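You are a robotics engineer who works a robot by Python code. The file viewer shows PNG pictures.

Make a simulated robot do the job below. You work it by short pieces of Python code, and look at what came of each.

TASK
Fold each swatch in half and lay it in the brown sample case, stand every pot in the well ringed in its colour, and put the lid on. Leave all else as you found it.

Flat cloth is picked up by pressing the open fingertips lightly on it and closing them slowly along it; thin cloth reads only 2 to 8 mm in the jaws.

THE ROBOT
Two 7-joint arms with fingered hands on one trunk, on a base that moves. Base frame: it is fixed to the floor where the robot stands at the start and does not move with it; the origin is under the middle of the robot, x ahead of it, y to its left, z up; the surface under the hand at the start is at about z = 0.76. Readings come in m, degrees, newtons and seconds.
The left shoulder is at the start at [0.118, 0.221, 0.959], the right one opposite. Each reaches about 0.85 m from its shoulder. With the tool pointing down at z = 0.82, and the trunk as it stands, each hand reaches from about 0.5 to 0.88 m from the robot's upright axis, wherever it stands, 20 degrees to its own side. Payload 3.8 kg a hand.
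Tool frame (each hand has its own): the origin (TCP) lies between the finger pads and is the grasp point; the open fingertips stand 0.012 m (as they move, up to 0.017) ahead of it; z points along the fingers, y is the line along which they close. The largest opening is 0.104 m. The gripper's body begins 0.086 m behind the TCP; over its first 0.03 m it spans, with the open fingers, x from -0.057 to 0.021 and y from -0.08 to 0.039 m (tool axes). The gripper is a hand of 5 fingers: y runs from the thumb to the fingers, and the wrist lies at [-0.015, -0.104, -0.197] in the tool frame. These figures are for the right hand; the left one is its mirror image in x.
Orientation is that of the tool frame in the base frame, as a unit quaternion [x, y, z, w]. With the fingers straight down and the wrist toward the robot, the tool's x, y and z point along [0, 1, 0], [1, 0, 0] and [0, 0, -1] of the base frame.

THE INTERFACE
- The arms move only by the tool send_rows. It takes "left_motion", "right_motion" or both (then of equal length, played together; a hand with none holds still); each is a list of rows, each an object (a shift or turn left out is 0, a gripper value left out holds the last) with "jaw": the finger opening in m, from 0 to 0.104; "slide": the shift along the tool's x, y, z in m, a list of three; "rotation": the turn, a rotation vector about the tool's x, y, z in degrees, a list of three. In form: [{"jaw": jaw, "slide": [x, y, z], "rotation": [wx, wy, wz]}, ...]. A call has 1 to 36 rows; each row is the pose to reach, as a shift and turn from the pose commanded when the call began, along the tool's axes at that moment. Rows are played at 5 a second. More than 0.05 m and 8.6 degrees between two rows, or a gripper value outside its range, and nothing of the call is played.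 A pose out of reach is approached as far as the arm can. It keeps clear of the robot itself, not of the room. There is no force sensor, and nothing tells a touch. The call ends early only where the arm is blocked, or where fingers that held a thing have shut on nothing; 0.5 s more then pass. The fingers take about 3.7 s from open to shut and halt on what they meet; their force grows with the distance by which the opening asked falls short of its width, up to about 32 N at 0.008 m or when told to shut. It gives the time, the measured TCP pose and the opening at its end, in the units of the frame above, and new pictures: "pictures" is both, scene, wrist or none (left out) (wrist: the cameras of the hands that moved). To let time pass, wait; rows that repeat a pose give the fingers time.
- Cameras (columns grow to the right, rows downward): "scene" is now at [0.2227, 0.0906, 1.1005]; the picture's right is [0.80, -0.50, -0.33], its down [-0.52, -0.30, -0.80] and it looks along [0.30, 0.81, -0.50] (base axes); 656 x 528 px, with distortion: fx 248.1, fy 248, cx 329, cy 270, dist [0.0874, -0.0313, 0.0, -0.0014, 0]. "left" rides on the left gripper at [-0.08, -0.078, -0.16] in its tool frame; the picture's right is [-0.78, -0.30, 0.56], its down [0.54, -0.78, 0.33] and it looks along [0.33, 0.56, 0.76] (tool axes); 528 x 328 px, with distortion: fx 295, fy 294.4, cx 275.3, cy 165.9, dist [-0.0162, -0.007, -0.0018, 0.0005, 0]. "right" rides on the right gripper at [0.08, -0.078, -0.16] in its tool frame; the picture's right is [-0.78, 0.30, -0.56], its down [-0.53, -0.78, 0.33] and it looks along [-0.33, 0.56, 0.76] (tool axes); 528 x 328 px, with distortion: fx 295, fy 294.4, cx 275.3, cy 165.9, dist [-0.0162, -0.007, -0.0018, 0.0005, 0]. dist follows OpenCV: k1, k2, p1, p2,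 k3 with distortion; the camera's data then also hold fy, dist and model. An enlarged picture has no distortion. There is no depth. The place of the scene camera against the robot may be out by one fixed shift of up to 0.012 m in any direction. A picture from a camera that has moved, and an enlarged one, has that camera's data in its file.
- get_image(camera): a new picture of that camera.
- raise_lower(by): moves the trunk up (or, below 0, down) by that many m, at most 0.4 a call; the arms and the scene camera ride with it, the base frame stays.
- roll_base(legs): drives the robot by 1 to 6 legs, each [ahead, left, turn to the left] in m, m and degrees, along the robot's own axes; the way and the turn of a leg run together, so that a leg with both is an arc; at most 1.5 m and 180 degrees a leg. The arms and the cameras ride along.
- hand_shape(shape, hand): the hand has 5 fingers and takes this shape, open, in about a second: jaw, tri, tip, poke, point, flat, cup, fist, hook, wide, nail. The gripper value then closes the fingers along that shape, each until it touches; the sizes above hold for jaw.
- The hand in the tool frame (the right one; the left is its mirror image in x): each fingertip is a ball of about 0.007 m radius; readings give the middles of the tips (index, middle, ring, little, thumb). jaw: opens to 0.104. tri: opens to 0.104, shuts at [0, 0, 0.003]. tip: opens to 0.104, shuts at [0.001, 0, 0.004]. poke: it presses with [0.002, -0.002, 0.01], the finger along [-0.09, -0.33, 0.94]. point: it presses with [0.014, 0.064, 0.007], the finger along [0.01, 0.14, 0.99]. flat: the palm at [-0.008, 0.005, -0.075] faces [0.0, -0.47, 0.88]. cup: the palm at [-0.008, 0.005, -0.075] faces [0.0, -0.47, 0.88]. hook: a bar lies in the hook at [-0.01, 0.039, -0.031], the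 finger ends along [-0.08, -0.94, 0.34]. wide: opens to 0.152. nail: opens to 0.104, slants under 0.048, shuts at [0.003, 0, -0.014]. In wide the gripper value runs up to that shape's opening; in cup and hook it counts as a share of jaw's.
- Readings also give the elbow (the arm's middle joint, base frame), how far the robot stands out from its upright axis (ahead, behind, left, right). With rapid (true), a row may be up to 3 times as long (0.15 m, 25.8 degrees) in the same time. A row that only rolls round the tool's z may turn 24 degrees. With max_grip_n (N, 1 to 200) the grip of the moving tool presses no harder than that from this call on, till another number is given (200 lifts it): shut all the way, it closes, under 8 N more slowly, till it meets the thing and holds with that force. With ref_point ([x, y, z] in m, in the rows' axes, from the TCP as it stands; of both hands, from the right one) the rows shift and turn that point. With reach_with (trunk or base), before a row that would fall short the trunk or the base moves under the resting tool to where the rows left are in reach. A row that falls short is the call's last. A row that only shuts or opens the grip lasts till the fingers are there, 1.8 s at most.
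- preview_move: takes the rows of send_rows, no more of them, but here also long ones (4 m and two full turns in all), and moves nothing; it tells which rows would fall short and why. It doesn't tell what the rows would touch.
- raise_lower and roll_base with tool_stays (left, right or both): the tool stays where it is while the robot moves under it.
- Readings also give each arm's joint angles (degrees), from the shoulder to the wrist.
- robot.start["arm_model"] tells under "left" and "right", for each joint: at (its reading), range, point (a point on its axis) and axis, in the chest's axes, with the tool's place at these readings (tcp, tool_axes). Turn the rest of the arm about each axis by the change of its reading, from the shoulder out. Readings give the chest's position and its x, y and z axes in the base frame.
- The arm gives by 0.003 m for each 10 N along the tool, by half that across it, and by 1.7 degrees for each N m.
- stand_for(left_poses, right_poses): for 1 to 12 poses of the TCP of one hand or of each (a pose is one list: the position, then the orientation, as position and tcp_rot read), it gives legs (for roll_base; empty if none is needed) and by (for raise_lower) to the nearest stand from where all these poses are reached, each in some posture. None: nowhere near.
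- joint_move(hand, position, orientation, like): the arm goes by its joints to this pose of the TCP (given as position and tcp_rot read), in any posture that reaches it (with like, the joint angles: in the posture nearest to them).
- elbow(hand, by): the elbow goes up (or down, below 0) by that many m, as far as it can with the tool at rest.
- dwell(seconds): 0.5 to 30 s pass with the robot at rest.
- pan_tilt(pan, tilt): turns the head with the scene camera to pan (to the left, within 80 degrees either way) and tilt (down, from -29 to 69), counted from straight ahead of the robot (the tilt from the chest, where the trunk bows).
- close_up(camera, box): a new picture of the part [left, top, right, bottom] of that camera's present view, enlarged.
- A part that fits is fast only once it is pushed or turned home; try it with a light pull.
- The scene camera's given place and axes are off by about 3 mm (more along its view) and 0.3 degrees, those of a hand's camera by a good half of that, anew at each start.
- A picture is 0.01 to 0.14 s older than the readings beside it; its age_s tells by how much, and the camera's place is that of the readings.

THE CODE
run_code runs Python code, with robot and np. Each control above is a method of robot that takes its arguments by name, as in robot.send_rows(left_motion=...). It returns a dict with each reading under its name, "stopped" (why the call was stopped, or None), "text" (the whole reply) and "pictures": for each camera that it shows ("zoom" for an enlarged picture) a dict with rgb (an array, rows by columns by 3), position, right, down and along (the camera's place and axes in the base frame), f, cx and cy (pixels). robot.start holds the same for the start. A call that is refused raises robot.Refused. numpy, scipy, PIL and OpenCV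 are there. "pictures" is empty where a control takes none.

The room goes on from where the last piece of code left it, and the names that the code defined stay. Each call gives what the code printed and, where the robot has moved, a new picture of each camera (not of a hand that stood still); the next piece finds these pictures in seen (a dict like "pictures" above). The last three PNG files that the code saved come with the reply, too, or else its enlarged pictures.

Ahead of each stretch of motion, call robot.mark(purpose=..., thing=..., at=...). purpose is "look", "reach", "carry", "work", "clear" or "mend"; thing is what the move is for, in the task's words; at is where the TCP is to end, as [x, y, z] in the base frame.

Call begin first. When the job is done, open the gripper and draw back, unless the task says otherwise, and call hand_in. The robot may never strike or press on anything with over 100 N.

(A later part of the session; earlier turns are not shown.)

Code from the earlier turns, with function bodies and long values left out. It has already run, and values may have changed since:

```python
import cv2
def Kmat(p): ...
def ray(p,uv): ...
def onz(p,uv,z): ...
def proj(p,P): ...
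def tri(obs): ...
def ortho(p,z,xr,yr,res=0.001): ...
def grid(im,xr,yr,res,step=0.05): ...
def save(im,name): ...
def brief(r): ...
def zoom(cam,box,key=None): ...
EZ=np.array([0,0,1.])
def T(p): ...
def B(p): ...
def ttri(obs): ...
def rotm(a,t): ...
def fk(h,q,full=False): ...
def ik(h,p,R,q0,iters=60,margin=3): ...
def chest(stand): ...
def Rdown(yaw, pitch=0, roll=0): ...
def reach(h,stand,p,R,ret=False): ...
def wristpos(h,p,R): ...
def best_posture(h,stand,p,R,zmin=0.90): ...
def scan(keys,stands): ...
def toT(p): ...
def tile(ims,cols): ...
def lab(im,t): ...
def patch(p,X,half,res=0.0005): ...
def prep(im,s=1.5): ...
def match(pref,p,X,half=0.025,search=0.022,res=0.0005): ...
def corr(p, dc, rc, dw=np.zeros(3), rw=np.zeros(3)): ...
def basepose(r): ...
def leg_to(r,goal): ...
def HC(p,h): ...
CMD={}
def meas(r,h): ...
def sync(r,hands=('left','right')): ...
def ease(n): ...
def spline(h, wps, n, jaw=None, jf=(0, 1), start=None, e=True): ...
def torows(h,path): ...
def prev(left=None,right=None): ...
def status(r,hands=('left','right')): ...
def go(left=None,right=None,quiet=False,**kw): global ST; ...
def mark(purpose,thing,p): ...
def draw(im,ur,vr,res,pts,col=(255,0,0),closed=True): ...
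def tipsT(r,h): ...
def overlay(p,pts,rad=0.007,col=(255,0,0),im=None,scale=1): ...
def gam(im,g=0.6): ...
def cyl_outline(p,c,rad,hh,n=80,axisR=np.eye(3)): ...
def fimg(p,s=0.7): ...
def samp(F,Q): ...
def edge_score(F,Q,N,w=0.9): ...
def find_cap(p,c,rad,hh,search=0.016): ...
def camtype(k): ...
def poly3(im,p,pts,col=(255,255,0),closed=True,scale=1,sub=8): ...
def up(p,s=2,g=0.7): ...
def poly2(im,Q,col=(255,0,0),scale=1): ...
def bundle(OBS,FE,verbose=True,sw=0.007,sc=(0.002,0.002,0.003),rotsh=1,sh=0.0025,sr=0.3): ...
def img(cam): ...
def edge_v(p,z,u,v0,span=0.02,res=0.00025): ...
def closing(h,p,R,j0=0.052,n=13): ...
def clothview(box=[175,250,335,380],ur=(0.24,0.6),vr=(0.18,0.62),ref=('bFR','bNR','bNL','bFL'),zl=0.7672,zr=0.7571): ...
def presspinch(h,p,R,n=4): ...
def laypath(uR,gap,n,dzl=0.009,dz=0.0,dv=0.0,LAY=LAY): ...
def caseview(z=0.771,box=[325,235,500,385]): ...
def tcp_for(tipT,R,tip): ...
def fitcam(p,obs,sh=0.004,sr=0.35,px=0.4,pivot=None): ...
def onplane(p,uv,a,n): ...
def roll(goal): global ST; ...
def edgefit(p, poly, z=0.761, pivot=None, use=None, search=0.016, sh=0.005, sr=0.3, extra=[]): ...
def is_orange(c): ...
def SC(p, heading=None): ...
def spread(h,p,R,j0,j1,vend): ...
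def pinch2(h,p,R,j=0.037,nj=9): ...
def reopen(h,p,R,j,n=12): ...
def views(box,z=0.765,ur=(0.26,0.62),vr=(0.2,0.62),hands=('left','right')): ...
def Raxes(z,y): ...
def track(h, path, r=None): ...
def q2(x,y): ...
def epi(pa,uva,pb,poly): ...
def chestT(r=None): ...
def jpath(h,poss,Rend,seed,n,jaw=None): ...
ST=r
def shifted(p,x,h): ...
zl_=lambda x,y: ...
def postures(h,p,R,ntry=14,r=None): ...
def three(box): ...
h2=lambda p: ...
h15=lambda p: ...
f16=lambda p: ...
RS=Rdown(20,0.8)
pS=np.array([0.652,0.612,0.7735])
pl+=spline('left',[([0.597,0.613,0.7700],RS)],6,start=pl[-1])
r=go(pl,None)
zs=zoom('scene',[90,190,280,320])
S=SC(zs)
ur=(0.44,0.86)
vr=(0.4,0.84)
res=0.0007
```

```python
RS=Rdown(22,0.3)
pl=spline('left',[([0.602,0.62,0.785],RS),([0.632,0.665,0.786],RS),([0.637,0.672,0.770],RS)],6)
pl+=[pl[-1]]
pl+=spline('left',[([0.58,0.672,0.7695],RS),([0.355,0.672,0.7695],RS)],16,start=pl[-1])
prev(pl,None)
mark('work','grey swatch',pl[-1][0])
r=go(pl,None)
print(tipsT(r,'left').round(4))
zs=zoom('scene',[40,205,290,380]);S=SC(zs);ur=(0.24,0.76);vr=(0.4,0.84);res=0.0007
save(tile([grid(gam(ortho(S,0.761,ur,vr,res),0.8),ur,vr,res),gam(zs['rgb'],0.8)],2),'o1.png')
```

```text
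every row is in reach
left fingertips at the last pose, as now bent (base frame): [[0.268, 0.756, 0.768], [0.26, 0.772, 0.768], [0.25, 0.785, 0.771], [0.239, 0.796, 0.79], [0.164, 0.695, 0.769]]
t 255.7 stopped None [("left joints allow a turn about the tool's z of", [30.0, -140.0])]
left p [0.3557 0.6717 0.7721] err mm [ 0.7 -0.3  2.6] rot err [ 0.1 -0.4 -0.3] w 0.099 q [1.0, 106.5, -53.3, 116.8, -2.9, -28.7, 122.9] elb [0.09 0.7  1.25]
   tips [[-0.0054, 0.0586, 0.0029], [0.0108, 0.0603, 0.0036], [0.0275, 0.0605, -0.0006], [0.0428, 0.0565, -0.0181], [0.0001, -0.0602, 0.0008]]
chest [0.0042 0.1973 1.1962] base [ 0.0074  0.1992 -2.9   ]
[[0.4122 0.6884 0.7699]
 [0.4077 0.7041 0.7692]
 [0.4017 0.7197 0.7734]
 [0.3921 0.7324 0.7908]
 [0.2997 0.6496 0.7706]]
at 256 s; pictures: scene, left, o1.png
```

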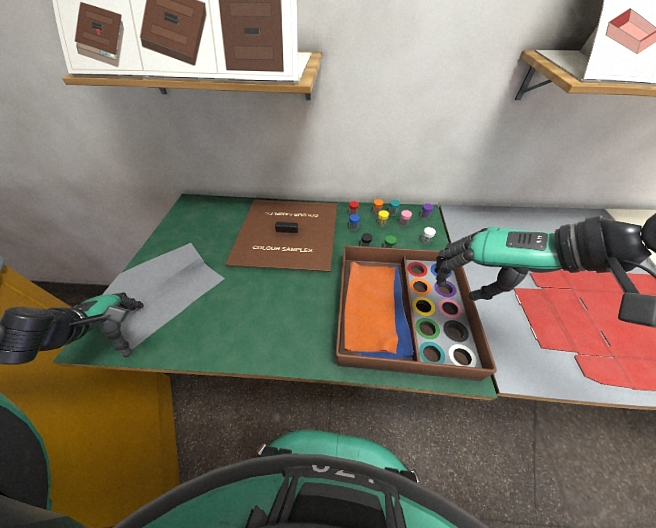

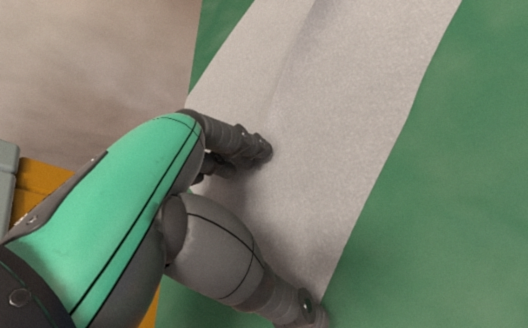

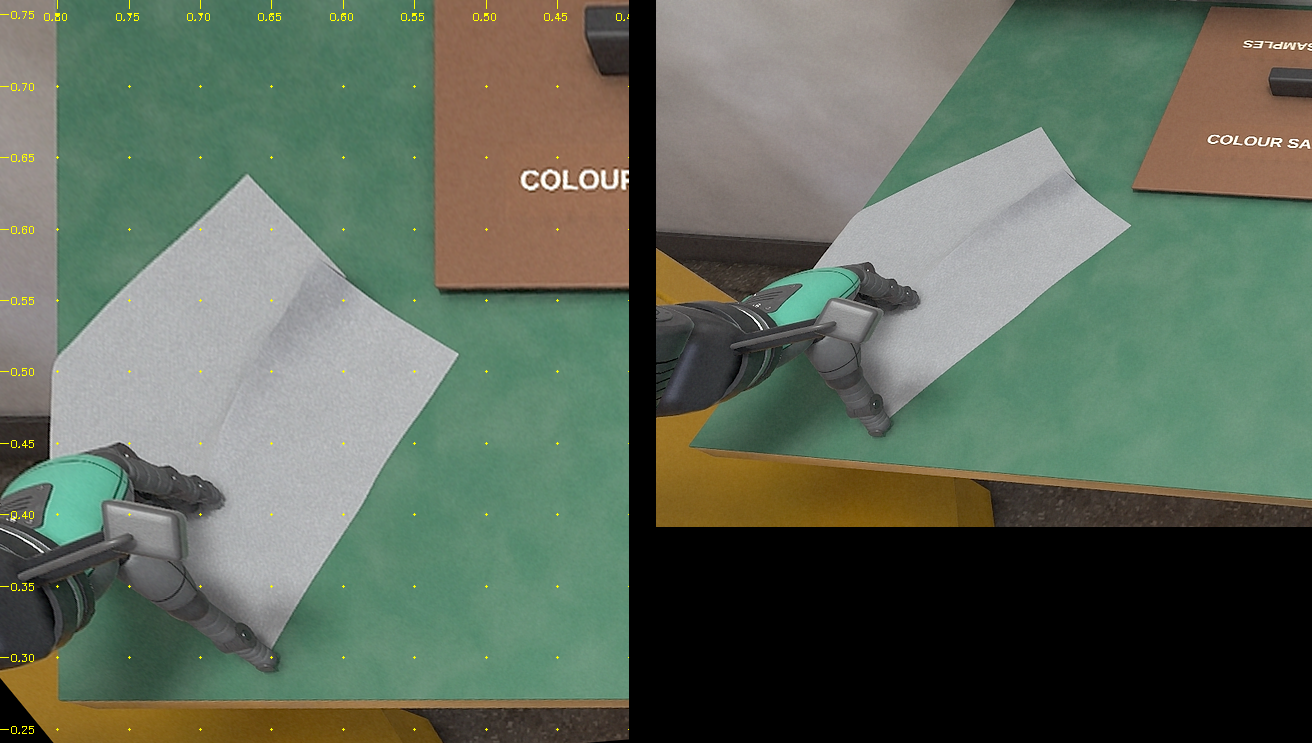

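```python
def simdrag(c,th,path,k=0.8,rho=0.0957):
    c=np.array(c,float);out=[(c.copy(),th,np.array(path[0]))]
    P=np.array(path,float)
    for a,b in zip(P[:-1],P[1:]):
        m=max(2,int(np.linalg.norm(b-a)/0.003))
        for i in range(m):
            p=a+(b-a)*(i+0.5)/m;r=p-c;rp=np.array([-r[1],r[0]]);vp=k*(b-a)/m
            vc=np.linalg.solve(np.eye(2)+np.outer(rp,rp)/rho**2,vp);c=c+vc;th+=np.degrees(rp@vc/rho**2)
            out.append((c.copy(),th,p))
    return out
for k in (0.7,0.8,0.9,1.0):
    o=simdrag((0.668,0.66),-4,[(0.692,0.698),(0.41,0.698)],k);print(k,o[-1])
o=simdrag((0.688,0.667),-1.5,[(0.70,0.635),(0.652,0.635)],0.7);print(o[-1])
for k in (0.8,0.9,1.0):
    o=simdrag((0.668,0.66),-4,[(0.581,0.647),(0.30,0.647)],k);print('thumb',k,o[-1])
zs=zoom('scene',[40,225,240,380]);zl=img('left');save(gam(zs['rgb'],0.8),'a0.png')
```

```text
0.7 (array([0.4912, 0.674 ]), np.float64(28.912248248787236), array([0.4115, 0.698 ]))
0.8 (array([0.4689, 0.6719]), np.float64(37.14421506120751), array([0.4115, 0.698 ]))
0.9 (array([0.4486, 0.6674]), np.float64(46.69069529648715), array([0.4115, 0.698 ]))
1.0 (array([0.4311, 0.6598]), np.float64(57.21259101462742), array([0.4115, 0.698 ]))
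(array([0.6578, 0.6672]), np.float64(-7.570720549916773), array([0.6536, 0.635 ]))
thumb 0.8 (array([0.4439, 0.6511]), np.float64(-8.66120902868131), array([0.3015, 0.647 ]))
thumb 0.9 (array([0.4159, 0.6505]), np.float64(-9.496784615578802), array([0.3015, 0.647 ]))
thumb 1.0 (array([0.3879, 0.65  ]), np.float64(-10.443497806522755), array([0.3015, 0.647 ]))
at 256 s; pictures: a0.png
```

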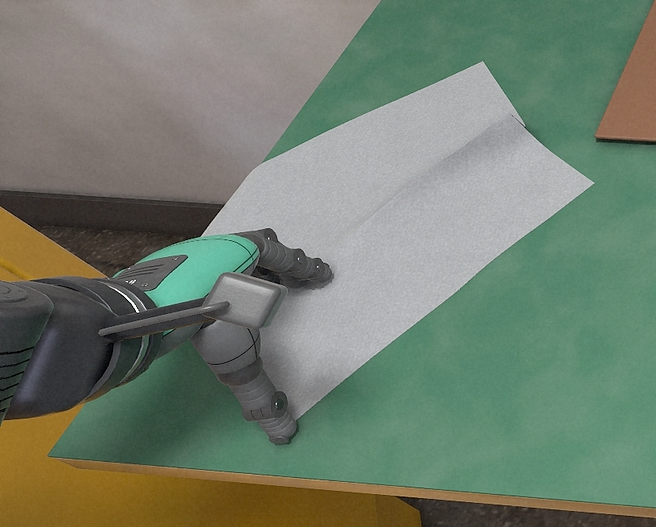

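```python
from scipy.optimize import minimize
from scipy.interpolate import PchipInterpolator
c0=np.array([0.475,0.691]);th0=-32.0
def fpath(x):
    P=np.array(x).reshape(-1,2);s=np.r_[0,np.cumsum(np.linalg.norm(np.diff(P,axis=0),axis=1)+1e-6)]
    return PchipInterpolator(s,P)(np.linspace(0,s[-1],14))
def sq(c,th): 
    R=np.array([[np.cos(np.radians(th)),-np.sin(np.radians(th))],[np.sin(np.radians(th)),np.cos(np.radians(th))]]);return R,c+np.array([[1,1],[1,-1],[-1,-1],[-1,1]])*0.125@R.T
def cost(x,show=False):
    J=0;P=fpath(x)
    for k in (0.65,0.8,0.95):
        o=simdrag(c0,th0,P,k);c,th,p=o[-1]
        J+=((c[0]-0.41)/0.012)**2+((c[1]-0.42)/0.06)**2+(th/8)**2
        for c_,t_,p_ in o[::4]+[o[-1]]:
            R,C4=sq(c_,t_);q=(np.array([0.555,0.533])-c_)@R;pen=0.125+0.01-np.abs(q).max()
            pen2=max(min(a[0]-0.547,0.541-a[1]) for a in C4)
            qf=np.abs((p_-c_)@R).max()
            J+=0.3*((max(pen,0)/0.005)**2+(max(pen2,0)/0.005)**2+(max(qf-0.105,0)/0.005)**2+(max(0.30-p_[0],0)/0.005)**2)
        if show: print(k,c.round(3),round(th,1),((p-c)@sq(c,th)[0]).round(3))
    return J+np.linalg.norm(np.diff(P,axis=0),axis=1).sum()*10
best=None
for x0 in ([0.45,0.65,0.40,0.55,0.40,0.33],[0.47,0.64,0.38,0.56,0.42,0.33]):
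    o=minimize(cost,x0,method='Nelder-Mead',options=dict(maxfev=500,initial_simplex=np.array(x0)+np.r_[np.zeros((1,6)),np.eye(6)*0.02]))
    print(o.fun,o.x.round(3));cost(o.x,True)
    if best is None or o.fun<best.fun: best=o
```

```text
5.417450148687579 [0.497 0.76  0.389 0.493 0.391 0.433]
0.65 [0.411 0.485] -2.7 [-0.018 -0.052]
0.8 [0.411 0.434] 1.9 [-0.02   0.001]
0.95 [0.409 0.38 ] 0.1 [-0.018  0.054]
5.420679575328055 [0.496 0.756 0.388 0.434 0.392 0.429]
0.65 [0.411 0.485] -2.8 [-0.017 -0.056]
0.8 [0.411 0.434] 1.8 [-0.019 -0.003]
0.95 [0.409 0.38 ] -0.3 [-0.017  0.05 ]
at 256 s; pictures: none, as the robot has not moved
```

```python
nin=np.array([0.53,0.85]);tan=np.array([0.85,-0.53])
def cost(x,show=False):
    J=0;P=fpath(x)
    J+=(max((P[0]-c0)@nin+0.015,0)/0.003)**2
    for k,dl in ((0.72,0),(0.85,0.01),(0.85,-0.01),(0.95,0)):
        o=simdrag(c0+tan*dl,th0,P,k);c,th,p=o[-1]
        J+=((c[0]-0.412)/0.012)**2+((c[1]-0.43)/0.06)**2+(th/8)**2
        for c_,t_,p_ in o[::5]+[o[-1]]:
            R,C4=sq(c_,t_);q=(np.array([0.555,0.533])-c_)@R;pen=0.125+0.01-np.abs(q).max()
            pen2=max(min(a[0]-0.547,0.541-a[1]) for a in C4)
            qf=np.abs((p_-c_)@R).max()
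            J+=0.3*((max(pen,0)/0.005)**2+(max(pen2,0)/0.005)**2+(max(qf-0.115,0)/0.005)**2+(max(0.30-p_[0],0)/0.005)**2)
        if show: print(k,dl,c.round(3),round(th,1),((p-c)@sq(c,th)[0]).round(3))
    return J+np.linalg.norm(np.diff(P,axis=0),axis=1).sum()*10
best=None
for x0 in ([0.45,0.67,0.39,0.56,0.40,0.34],[0.46,0.66,0.38,0.54,0.42,0.35]):
    o=minimize(cost,x0,method='Nelder-Mead',options=dict(maxfev=450,initial_simplex=np.array(x0)+np.r_[np.zeros((1,6)),np.eye(6)*0.02]))
    print(o.fun,o.x.round(3));cost(o.x,True)
    if best is None or o.fun<best.fun: best=o
```

```text
7.583229242225723 [0.446 0.674 0.377 0.577 0.4   0.363]
0.72 0 [0.409 0.482] -5.6 [ 0.003 -0.118]
0.85 0.01 [0.412 0.444] 6.8 [-0.021 -0.077]
0.85 -0.01 [0.405 0.44 ] -8.9 [ 0.007 -0.075]
0.95 0 [0.411 0.409] 2.1 [-0.013 -0.044]
7.394737057781144 [0.444 0.673 0.378 0.558 0.4   0.369]
0.72 0 [0.41  0.488] -6.1 [ 0.002 -0.118]
0.85 0.01 [0.413 0.451] 6.1 [-0.021 -0.078]
0.85 -0.01 [0.406 0.447] -8.8 [ 0.006 -0.076]
0.95 0 [0.412 0.417] 2.2 [-0.013 -0.046]
at 256 s; pictures: none, as the robot has not moved
```

```python
def fing(uv,yaw,zt,pitch=-3,jaw=0.065):
    R=Rdown(yaw,pitch);return (np.array([uv[0],uv[1],zt])-R@np.array([0.003,jaw/2+0.007,0.004]),R)
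FP=fpath([0.445,0.674,0.378,0.565,0.40,0.365]);print(FP.round(3))
p0,R0=fing(FP[0],-45,0.7685)
a=spline('left',[(CMD['left'][0]+[0.005,0.003,0.018],Rdown(12,0)),(p0+[-0.005,0,0.02],Rdown(-38,-3)),(p0,R0)],13,jaw=0.065,jf=(0.15,0.8));a+=[a[-1]]
W=[fing(FP[i],-45-45*i/13,0.7685+0.0022*i/13) for i in range(14)]
b=spline('left',W[1:7],9,start=a[-1]);c=spline('left',W[7:],10,start=b[-1])
prev(a+b,None);track('left',a+b+c)
```

```text
[[0.445 0.674]
 [0.426 0.654]
 [0.408 0.633]
 [0.393 0.611]
 [0.382 0.589]
 [0.378 0.566]
 [0.378 0.543]
 [0.378 0.519]
 [0.379 0.495]
 [0.381 0.47 ]
 [0.383 0.445]
 [0.387 0.419]
 [0.393 0.392]
 [0.4   0.365]]
every row is in reach
left fingertips at the last pose, as now bent (base frame): [[0.267, 0.586, 0.77], [0.282, 0.595, 0.769], [0.296, 0.605, 0.773], [0.307, 0.615, 0.792], [0.203, 0.686, 0.779]]
   left 3 [  5. 109. -56. 112. -14. -12. 121.] elb [0.09 0.7  1.27] wr [0.26 0.68 0.99] 0.0001
   left 7 [ 14. 102. -55.  96. -27.  16. 109.] elb [0.08 0.71 1.23] wr [0.31 0.74 0.99] 0.0
   left 11 [ 16.  91. -47.  82. -40.  39.  99.] elb [0.09 0.71 1.18] wr [0.35 0.77 0.99] 0.0001
   left 15 [ 14.  91. -47.  84. -39.  40.  93.] elb [0.09 0.71 1.18] wr [0.35 0.76 0.98] 0.0
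   left 19 [ 12.  97. -51.  98. -37.  34.  87.] elb [0.09 0.71 1.21] wr [0.32 0.71 0.98] 0.0001
   left 23 [ 11.  93. -46. 104. -51.  36.  95.] elb [0.09 0.71 1.19] wr [0.34 0.66 0.98] 0.0001
   left 27 [ 16.  82. -42. 108. -73.  46. 108.] elb [0.1  0.7  1.14] wr [0.37 0.58 0.98] 0.0
   left 31 [ 25.  66. -45. 106. -87.  58. 114.] elb [0.13 0.67 1.07] wr [0.41 0.51 0.98] 0.0
   left 32 [ 27.  64. -45. 105. -88.  60. 115.] elb [0.14 0.67 1.06] wr [0.41 0.5  0.98] 0.0
at 256 s; pictures: scene
```

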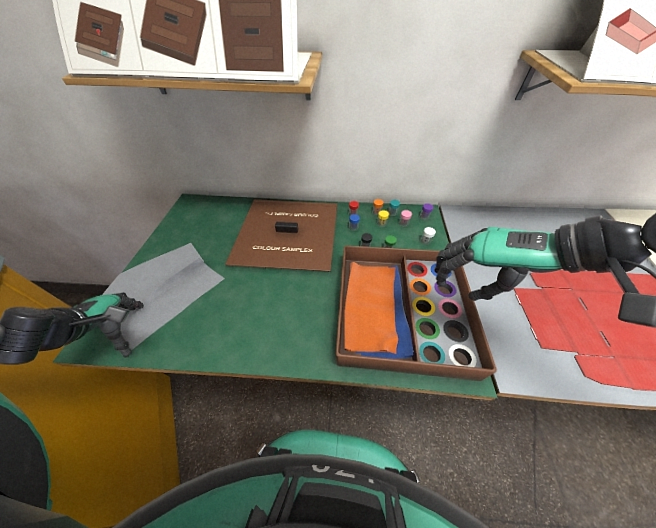

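```python
a=spline('left',[(CMD['left'][0]+[0.005,0.003,0.02],Rdown(12,0)),(p0+[-0.005,0,0.022],Rdown(-38,-3)),(p0+[0,0,0.001],R0)],13,jaw=0.065,jf=(0.15,0.8))
mark('work','grey swatch',a[-1][0])
r=go(a,None);print(tipsT(r,'left').round(4))
```

```text
t 258.8 stopped None [("left joints allow a turn about the tool's z of", [310.0, -30.0])]
left p [0.4156 0.7005 0.7763] err mm [0.4 0.9 0.7] rot err [-0.1 -0.1 -0. ] w 0.0668 q [17.6, 87.7, -47.3, 78.4, -41.9, 42.1, 96.7] elb [0.1  0.7  1.16]
   tips [[-0.0066, 0.0393, 0.0047], [0.011, 0.0394, 0.0036], [0.0276, 0.0372, -0.0005], [0.0425, 0.0396, -0.0113], [0.0003, -0.0397, 0.0045]]
chest [0.0046 0.1975 1.1958] base [ 0.0074  0.1992 -2.9   ]
[[0.4385 0.6682 0.7696]
 [0.451  0.6805 0.7707]
 [0.4614 0.6937 0.7749]
 [0.474  0.7021 0.7856]
 [0.3876 0.7289 0.7738]]
at 259 s; pictures: scene, left
```

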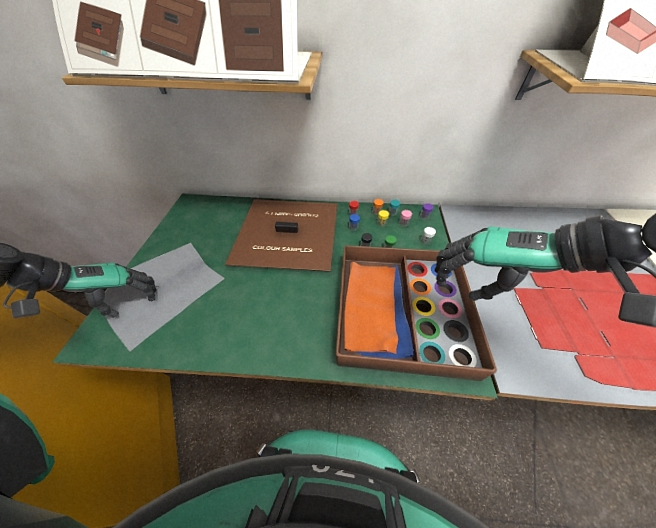

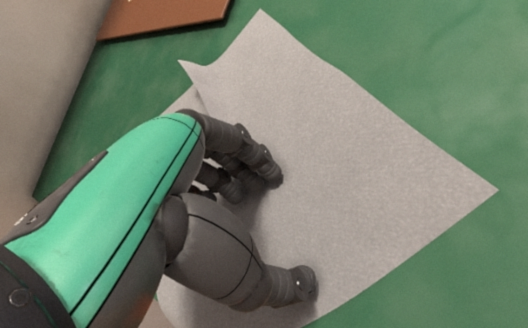

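```python
zs=zoom('scene',[90,230,240,365]);S=SC(zs);l=img('left');L=toT(l)
save(gam(zs['rgb'],0.8),'a0.png')
def corner(p,P,win=7):
    g=cv2.cvtColor(p['rgb'],cv2.COLOR_RGB2GRAY).astype(np.float32) if False else p['rgb'][:,:,0].astype(np.float32)
    q=np.array(P,np.float32).reshape(1,1,2);cv2.cornerSubPix(cv2.GaussianBlur(g,(0,0),0.8),q,(win,win),(-1,-1),(3,40,0.01));return q[0,0]
qN=corner(S,proj(S,[0.308,0.648,0.761])[0],12);qR=corner(S,proj(S,[0.512,0.52,0.761])[0],12)
N_=onz(S,qN,0.761)[0];R_=onz(S,qR,0.761)[0];print(qN,qR,N_,R_,np.linalg.norm(N_-R_))
lN=corner(L,(498,189),4);lR=corner(L,(261,9),4)
for z in (0.755,0.761,0.767):
    a_,b_=onz(L,[lN,lR],z);print(z,a_,b_,np.linalg.norm(a_-b_))
```

```text
[195.4084 466.7706] [543.4787 189.2511] [0.3024 0.6519 0.761 ] [0.5123 0.5191 0.761 ] 0.24838553888774914
0.755 [0.3086 0.6478 0.755 ] [0.5377 0.503  0.755 ] 0.2709747594394684
0.761 [0.3087 0.6492 0.761 ] [0.5303 0.5091 0.761 ] 0.26218638886305323
0.767 [0.3087 0.6507 0.767 ] [0.5229 0.5152 0.767 ] 0.25339801828663805
at 259 s; pictures: a0.png
```

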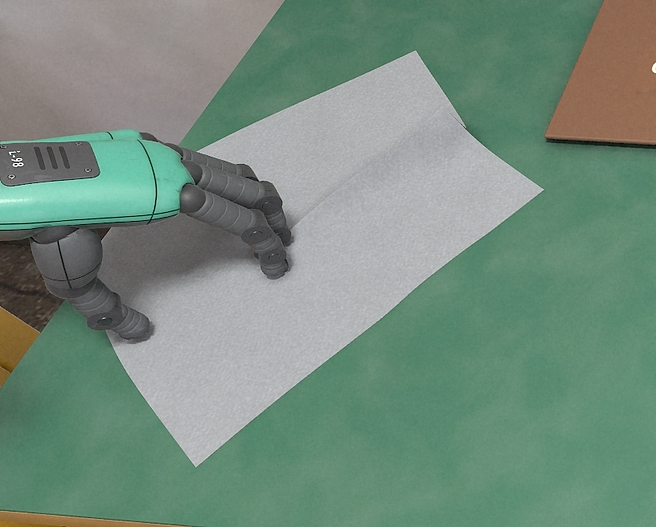

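```python
r=go(spline('left',[(p0+[0,0,-0.003],R0)],2),None);print(tipsT(r,'left').round(4))
```

```text
t 260.0 stopped None [("left joints allow a turn about the tool's z of", [310.0, -30.0])]
left p [0.4158 0.6997 0.7755] err mm [0.7 0.1 3.9] rot err [-0.3 -0.4  0.1] w 0.0671 q [17.6, 87.4, -47.3, 78.1, -41.5, 42.1, 96.2] elb [0.1  0.7  1.16]
   tips [[-0.0066, 0.0393, 0.0047], [0.0113, 0.0379, 0.0041], [0.0282, 0.0399, -0.0002], [0.0423, 0.0398, -0.0116], [0.0003, -0.0397, 0.0045]]
chest [0.0037 0.1971 1.1961] base [ 0.0073  0.1992 -2.9   ]
[[0.4388 0.6675 0.769 ]
 [0.4505 0.6811 0.7697]
 [0.4639 0.6915 0.774 ]
 [0.4742 0.7012 0.7854]
 [0.3878 0.7281 0.7728]]
at 260 s; pictures: scene, left
```

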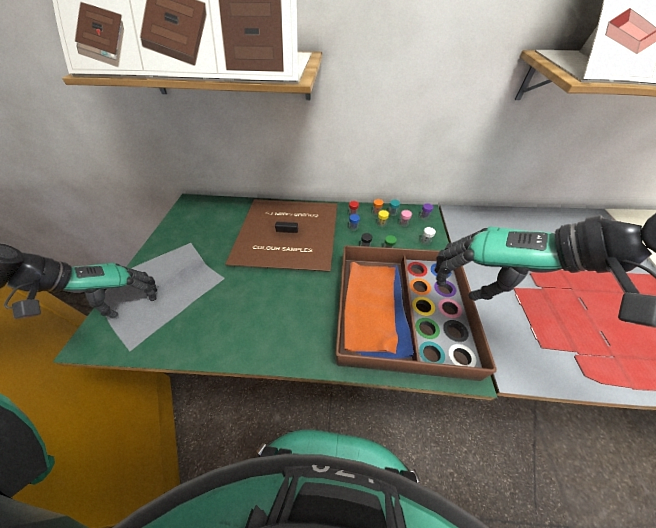

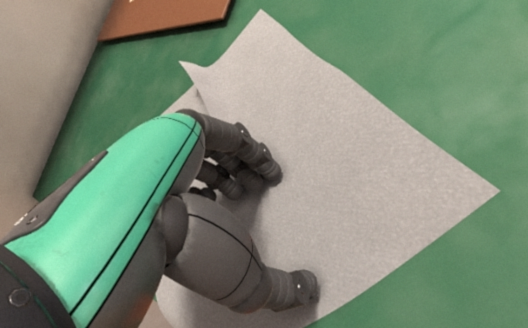

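```python
W=[fing(FP[i],-45-45*i/13,0.7655) for i in range(14)]
b=spline('left',W[1:7],9)
mark('work','grey swatch',W[-1][0])
r=go(b,None);print(tipsT(r,'left').round(4))
def greyview(box=[70,225,300,390],ur=(0.22,0.66),vr=(0.3,0.84),sim=None):
    zs=zoom('scene',box);S=SC(zs);res=0.0007
    im=grid(gam(ortho(S,0.761,ur,vr,res),0.8),ur,vr,res)
    if sim is not None: draw(im,ur,vr,res,[np.r_[a,0.761] for a in sim])
    save(tile([im,gam(zs['rgb'],0.8)],2),'o1.png');return S
o=simdrag(c0,th0,FP[:7],0.85);print(o[-1]);S=greyview(sim=sq(*o[-1][:2])[1])
```

```text
t 262.3 stopped None [("left joints allow a turn about the tool's z of", [250.0, -170.0])]
left p [0.3603 0.5801 0.7763] err mm [1.1 2.7 4.7] rot err [-0.2 -0.4  0.3] w 0.0657 q [12.3, 94.6, -48.0, 102.6, -46.7, 35.3, 92.6] elb [0.09 0.71 1.2 ]
   tips [[-0.006, 0.0378, 0.0041], [0.0092, 0.0375, 0.0044], [0.0282, 0.0399, -0.0002], [0.0419, 0.0418, -0.0118], [0.0003, -0.0397, 0.0045]]
chest [0.0038 0.1975 1.1961] base [ 0.0073  0.1993 -2.9   ]
[[0.3704 0.5435 0.7704]
 [0.3841 0.5501 0.7702]
 [0.4025 0.5555 0.7748]
 [0.4159 0.559  0.7863]
 [0.344  0.6165 0.7737]]
(array([0.411, 0.587]), np.float64(-19.873443592854613), array([0.378 , 0.5446]))
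at 262 s; pictures: scene, left, o1.png
```

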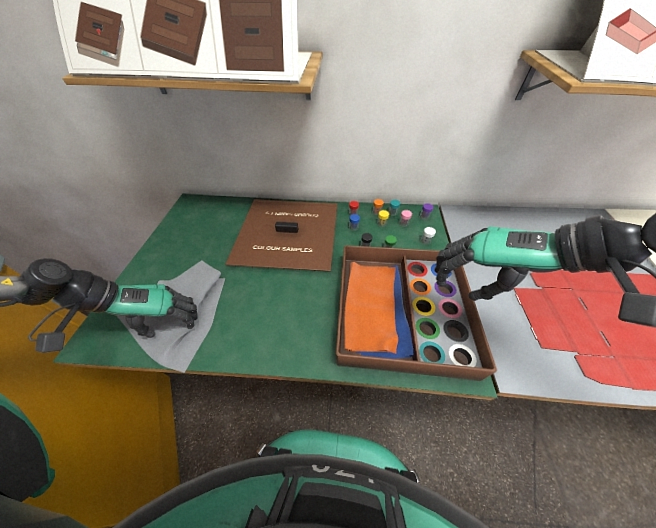

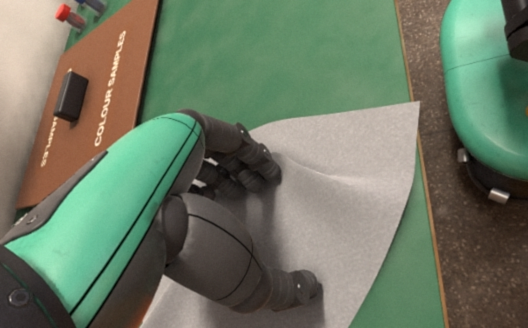

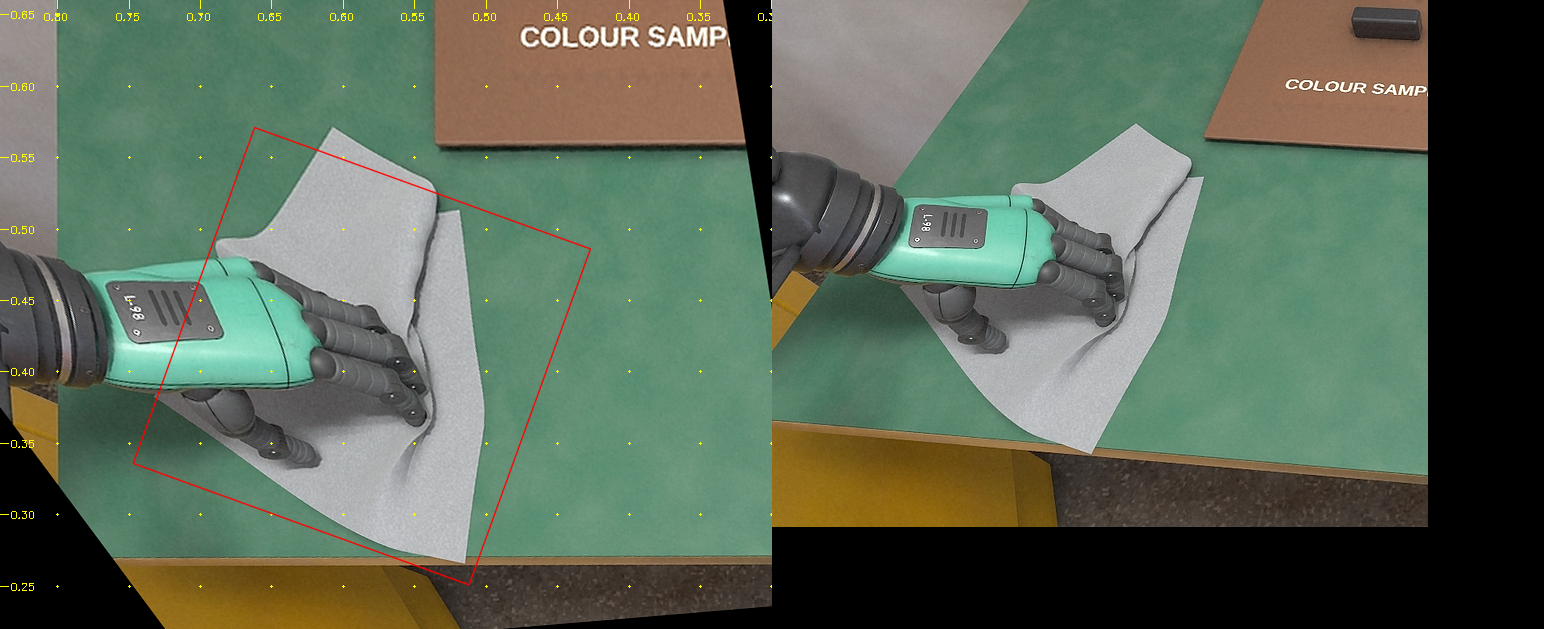

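```python
Lc=np.array([0.383,0.732]);eS=np.array([0.82,-0.57]);eH=np.array([-0.57,-0.82])
RG=Rdown(-35,0);jw=0.042
pG=np.r_[Lc+0.024*eS+0.025*eH,0.7695]
a=spline('left',[(CMD['left'][0]+[0,0.004,0.025],Rdown(-62,-2)),(pG+[0,0,0.03],RG)],8,jaw=jw,jf=(0.25,0.9))
mark('reach','grey swatch',pG)
r=go(a,None)
zs=zoom('scene',[70,255,200,380]);S=SC(zs);l=img('left');L=toT(l);ur=(0.28,0.54);vr=(0.56,0.80);res=0.0005
save(tile([grid(gam(ortho(S,0.761,ur,vr,res),0.8),ur,vr,res,0.02),grid(gam(ortho(L,0.7625,ur,vr,res),0.8),ur,vr,res,0.02),gam(zs['rgb'],0.8)],3),'o1.png')
```

```text
t 264.5 stopped None [("left joints allow a turn about the tool's z of", [320.0, -200.0])]
left p [0.3889 0.6987 0.8004] err mm [0.4 0.9 0.9] rot err [-0.   0.1 -0.1] w 0.0412 q [18.1, 100.2, -57.9, 90.4, -19.5, 29.7, 89.5] elb [0.08 0.71 1.22]
   tips [[-0.0056, 0.0267, 0.0039], [0.0114, 0.0272, 0.0041], [0.0266, 0.0293, 0.0001], [0.0428, 0.0315, -0.0125], [0.0003, -0.0272, 0.0029]]
chest [0.0044 0.1976 1.1958] base [ 0.0074  0.1992 -2.9   ]
at 264 s; pictures: scene, left, o1.png
```

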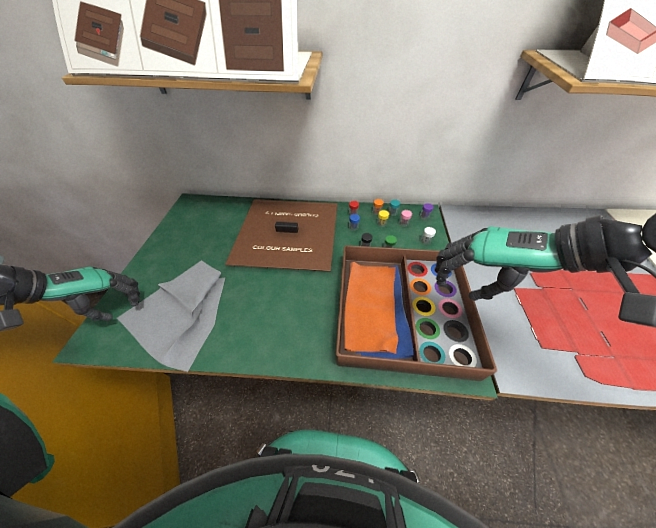

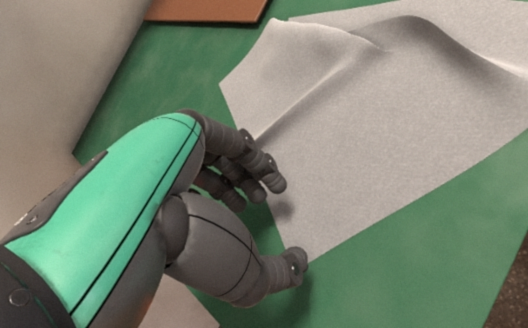

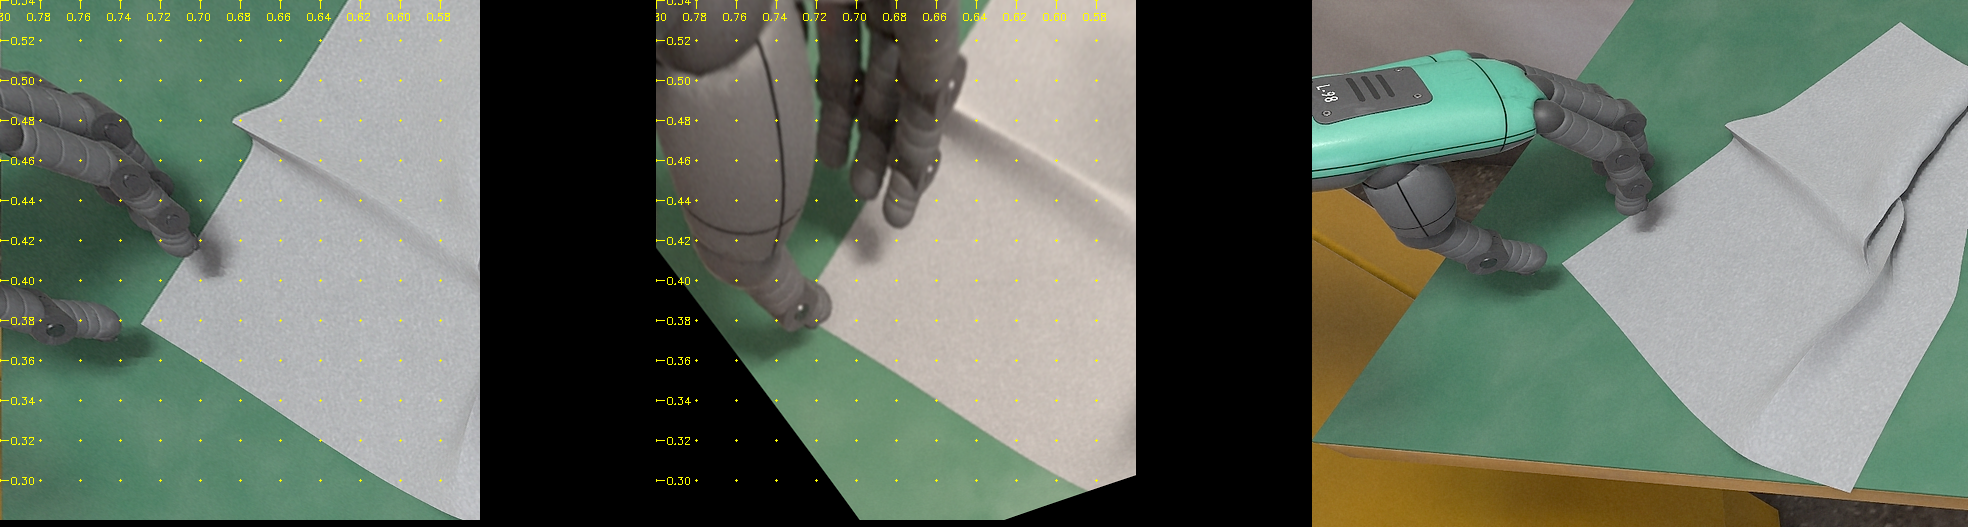

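```python
Lc=np.array([0.378,0.721]);eS=np.array([0.847,-0.532]);eH=np.array([-0.532,-0.847])
RG=Rdown(-32,0.5);pG=np.r_[Lc+0.026*eS+0.026*eH,0.7682];print(pG)
a=spline('left',[(pG+[0,0,0.012],RG),(pG,RG)],4);a+=[a[-1]];a+=[[pG,RG,0.0]]*3
mark('work','grey swatch',pG)
r=go(a,None,max_grip_n=14)
zs=zoom('scene',[90,280,170,350]);zl=zoom('left',[190,140,370,300])
save(gam(cv2.resize(zl['rgb'],None,fx=1.6,fy=1.6,interpolation=cv2.INTER_CUBIC),0.8),'a0.png');save(gam(zs['rgb'],0.8),'a2.png')
```

```text
[0.3862 0.6851 0.7682]
t 269.4 stopped None [("left joints allow a turn about the tool's z of", [330.0, -200.0])]
left p [0.3884 0.6848 0.7727] err mm [ 2.2 -0.3  4.5] rot err [ 0.1 -0.3 -0.1] w 0.0 q [18.0, 97.1, -60.1, 91.2, -16.8, 23.7, 87.4] elb [0.08 0.71 1.21]
   tips [[-0.0063, 0.0156, 0.0035], [0.011, 0.0131, 0.0042], [0.0281, 0.0102, -0.0002], [0.0432, 0.0096, -0.0115], [-0.0002, 0.0002, 0.003]]
chest [0.0043 0.1964 1.1958] base [ 0.0074  0.1992 -2.9   ]
at 269 s; pictures: scene, left, a0.png, a2.png
```

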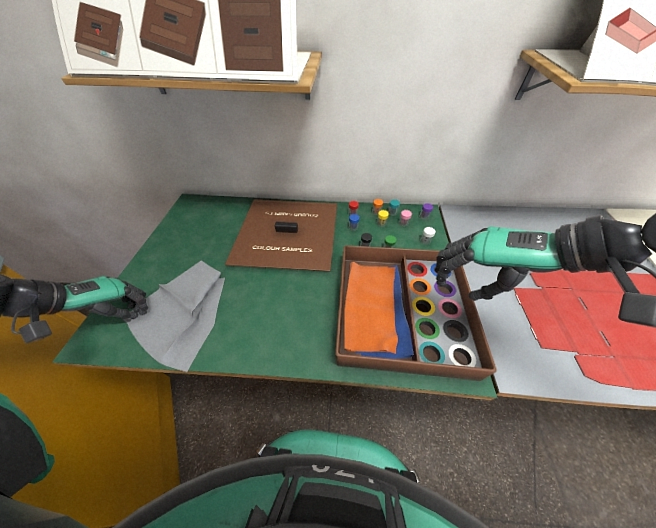

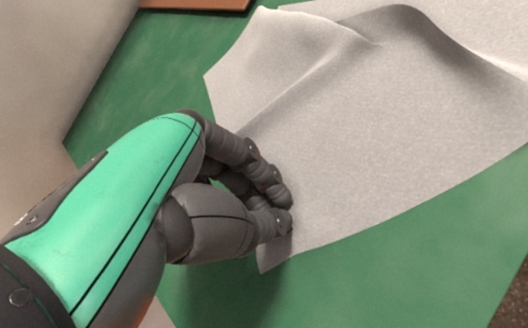

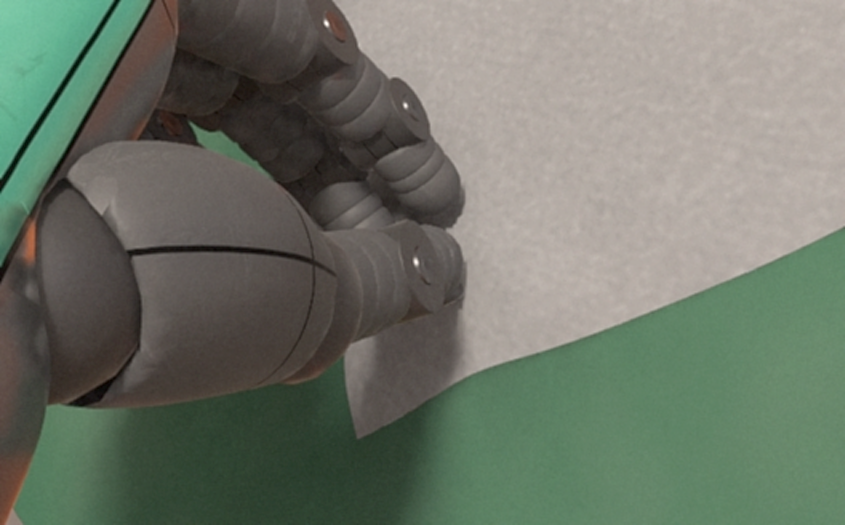

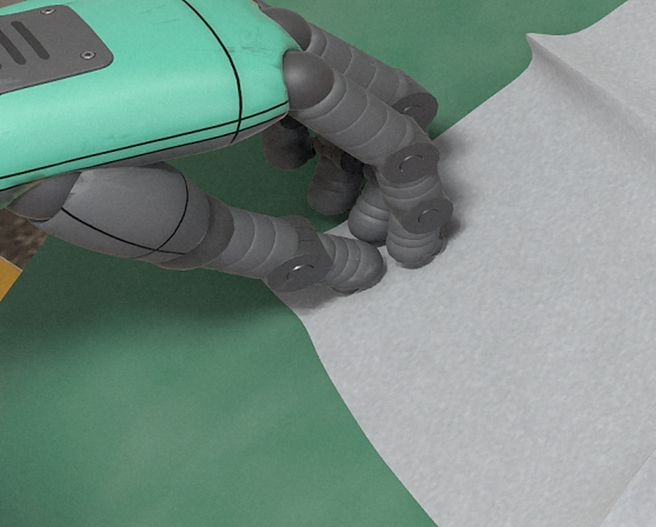

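```python
zs=zoom('scene',[115,250,235,345]);zl=zoom('left',[180,0,420,190]);S=SC(zs);ZL=HC(zl,'l')
save(gam(cv2.resize(zl['rgb'],None,fx=1.6,fy=1.6,interpolation=cv2.INTER_CUBIC),0.9),'a0.png');save(cv2.resize(gam(zs['rgb'],0.9),None,fx=1.5,fy=1.5,interpolation=cv2.INTER_CUBIC),'a2.png')
```

```text
at 269 s; pictures: a0.png, a2.png
```

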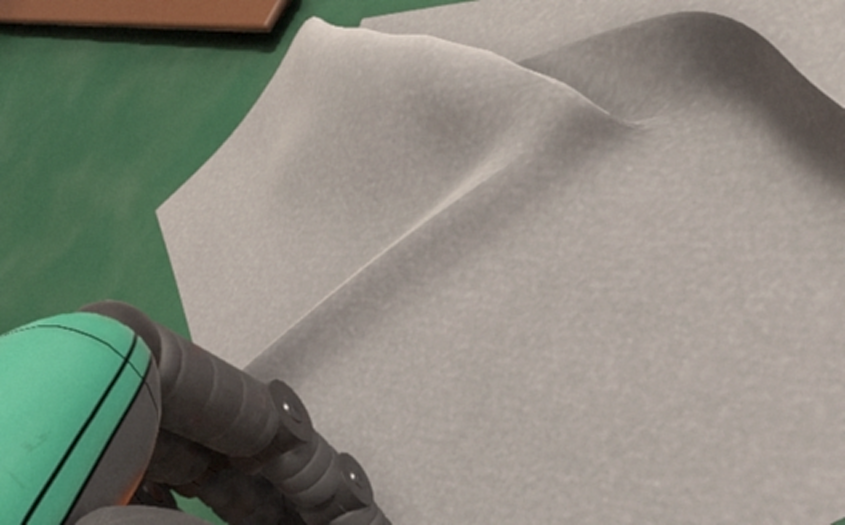

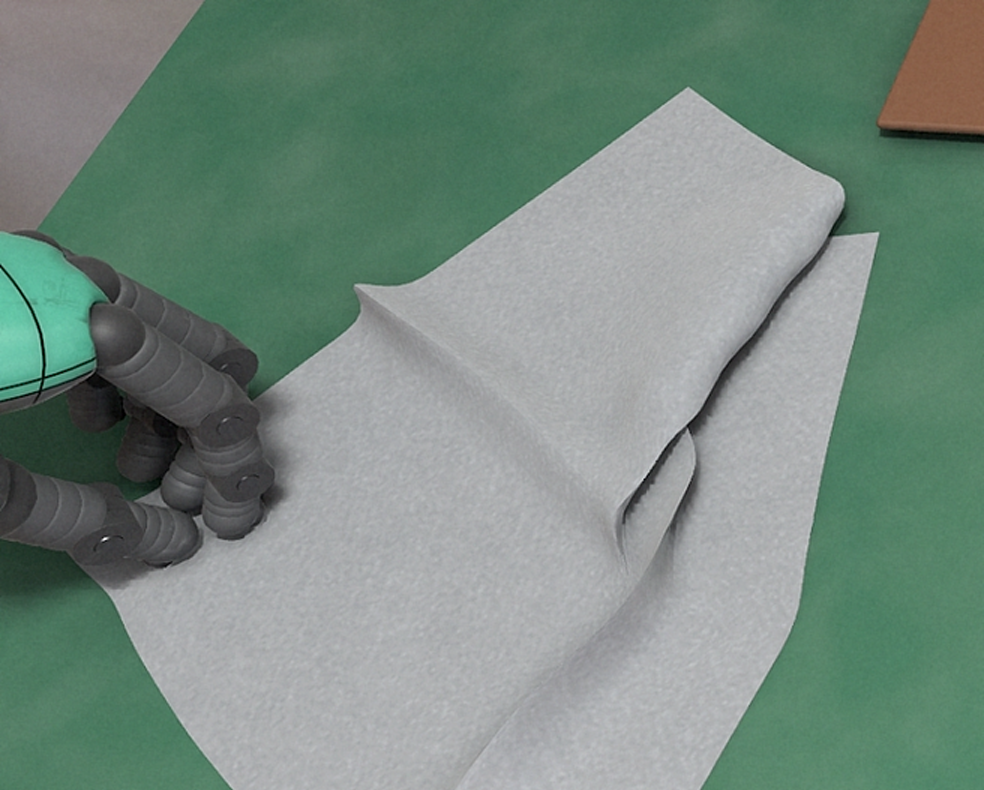

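```python
F_=onz(S,h15((688,87)),0.761)[0];ft=onz(S,[h15(q) for q in [(430,275),(335,340),(260,395),(540,195)]],0.761);print(F_,ft)
L0=toT(img('left'));Lc_l=onz(HC(zl,'l'),f16((157,210)),0.7625)[0];print('F by left',Lc_l)
print('Lc by left',onz(HC(img('left'),'l'),(260,274),0.7625))
d=ray(S,h15((355,285)))[0];e=(ft[0]-ft[1]);e/=np.linalg.norm(e);nrm=np.cross(e,EZ)
t=((ft[1]-S['position'])@nrm)/(d@nrm);AP=S['position']+t*d;print('apex',AP)
poly=[]
for q in [(688,87),(540,195),(430,275),(410,284),(385,287),(355,285),(361,305),(355,322),(335,340),(260,395)]:
    d=ray(S,h15(q))[0];t=((ft[1]-S['position'])@nrm)/(d@nrm);poly.append(S['position']+t*d)
poly[0]=F_;poly=np.array(poly);print(poly.round(3));s=np.r_[0,np.cumsum(np.linalg.norm(np.diff(poly,axis=0),axis=1))];print(s.round(3))
crest=[h15(q) for q in [(355,285),(400,318),(450,355),(500,400),(560,455),(610,505)]]
for q in [(250,366),(300,322),(350,280),(420,228)]:
    print(epi(ZL,f16(q),S,crest))
```

```text
[0.5707 0.6071 0.761 ] [[0.486  0.6593 0.761 ]
 [0.4591 0.6776 0.761 ]
 [0.4375 0.6907 0.761 ]
 [0.5206 0.6379 0.761 ]]
F by left [0.5819 0.6076 0.7625]
Lc by left [[0.3883 0.7232 0.7625]]
apex [0.4712 0.6693 0.7751]
[[0.571 0.607 0.761]
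 [0.519 0.637 0.763]
 [0.486 0.659 0.761]
 [0.481 0.663 0.763]
 [0.476 0.666 0.768]
 [0.471 0.669 0.775]
 [0.469 0.671 0.767]
 [0.465 0.673 0.762]
 [0.459 0.678 0.761]
 [0.438 0.692 0.76 ]]
[0.    0.059 0.1   0.106 0.114 0.123 0.132 0.138 0.146 0.171]
(array([0.4583, 0.6477, 0.7825]), [0.0001, 0.0001])
(array([0.449 , 0.6306, 0.7827]), [0.0, 0.0])
(array([0.44  , 0.615 , 0.7829]), [0.0001, 0.0001])
(array([0.4279, 0.5958, 0.782 ]), [0.0, 0.0])
at 269 s; pictures: none, as the robot has not moved
```

```python
print(onz(S,[h15(q) for q in [(233,512),(173,537),(186,487)]],0.768).round(4));print(tipsT(ST,'left').round(4))
im=cv2.resize(gam(zs['rgb'],0.7),None,fx=1.5,fy=1.5,interpolation=cv2.INTER_CUBIC)
for t_ in tipsT(ST,'left'):
    q=proj(S,t_-[0,0,0.001])[0]*1.5;rad=0.007/np.linalg.norm(t_-S['position'])*S['f']*1.5;cv2.circle(im,(int(q[0]),int(q[1])),int(rad),(255,0,0),1)
save(im[300:650,0:450].repeat(2,0).repeat(2,1),'a2.png')
```

```text
[[0.3937 0.6709 0.768 ]
 [0.3844 0.6842 0.768 ]
 [0.4007 0.6896 0.768 ]]
[[0.3983 0.6712 0.7694]
 [0.4054 0.6872 0.7687]
 [0.412  0.7032 0.7731]
 [0.4194 0.7164 0.7845]
 [0.3885 0.6845 0.7697]]
at 269 s; pictures: a2.png
```

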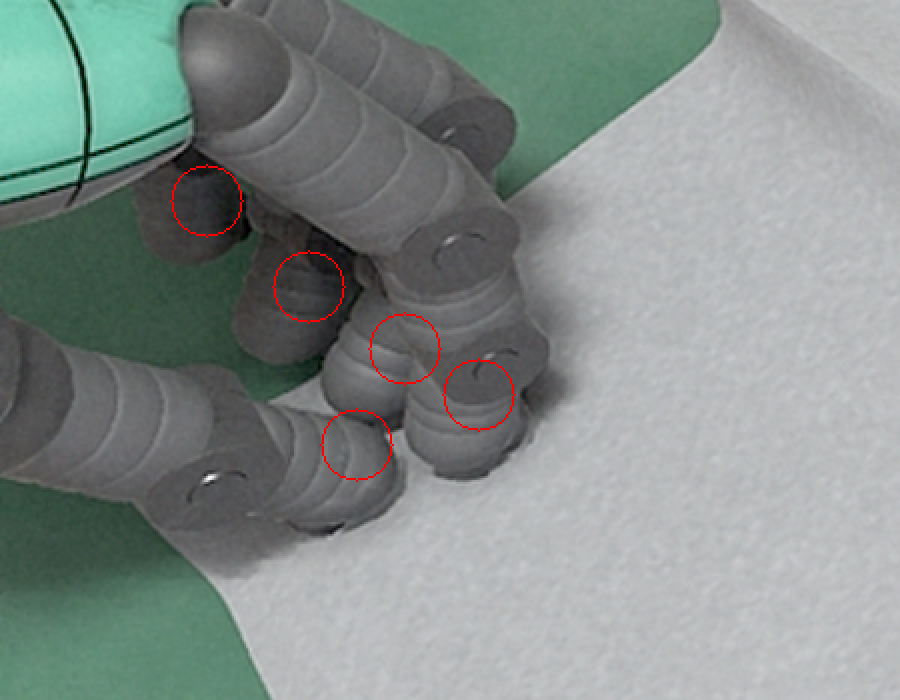

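```python
RG=Rdown(-31,2.5);eR=np.array([-0.51,-0.86]);pG=np.r_[AP[:2]+0.031*eR+np.array([0.0045,0])+0.001*eS,0.7698];print(pG)
a=spline('left',[(CMD['left'][0]+[0.003,-0.002,0.028],RG),(pG+[-0.012,0.007,0.034],RG),(pG+[0,0,0.02],RG),(pG,RG)],10,jaw=0.035,jf=(0.05,0.55));a+=[a[-1]];a+=[[pG,RG,0.0]]*3
mark('reach','grey swatch',pG)
r=go(a,None,max_grip_n=14)
zs=zoom('scene',[105,250,235,360]);zl=zoom('left',[190,140,370,300]);S=SC(zs)
save(gam(cv2.resize(zl['rgb'],None,fx=1.6,fy=1.6,interpolation=cv2.INTER_CUBIC),0.8),'a0.png');save(cv2.resize(gam(zs['rgb'],0.8),None,fx=1.5,fy=1.5,interpolation=cv2.INTER_CUBIC),'a2.png')
```

```text
[0.4608 0.6422 0.7698]
t 274.7 stopped None [("left joints allow a turn about the tool's z of", [320.0, -10.0])]
left p [0.4621 0.6419 0.7765] err mm [ 1.3 -0.2  6.7] rot err [ 0.1 -0.4 -0. ] w 0.0 q [9.8, 84.4, -37.1, 87.5, -54.8, 26.3, 121.3] elb [0.1  0.7  1.15]
   tips [[-0.0039, 0.0005, 0.004], [0.0111, -0.0023, 0.0031], [0.0276, -0.0004, 0.0002], [0.0433, 0.0024, -0.0121], [-0.0001, -0.0127, 0.0027]]
chest [0.0033 0.1962 1.196 ] base [ 0.0074  0.1992 -2.9   ]
at 275 s; pictures: scene, left, a0.png, a2.png
```

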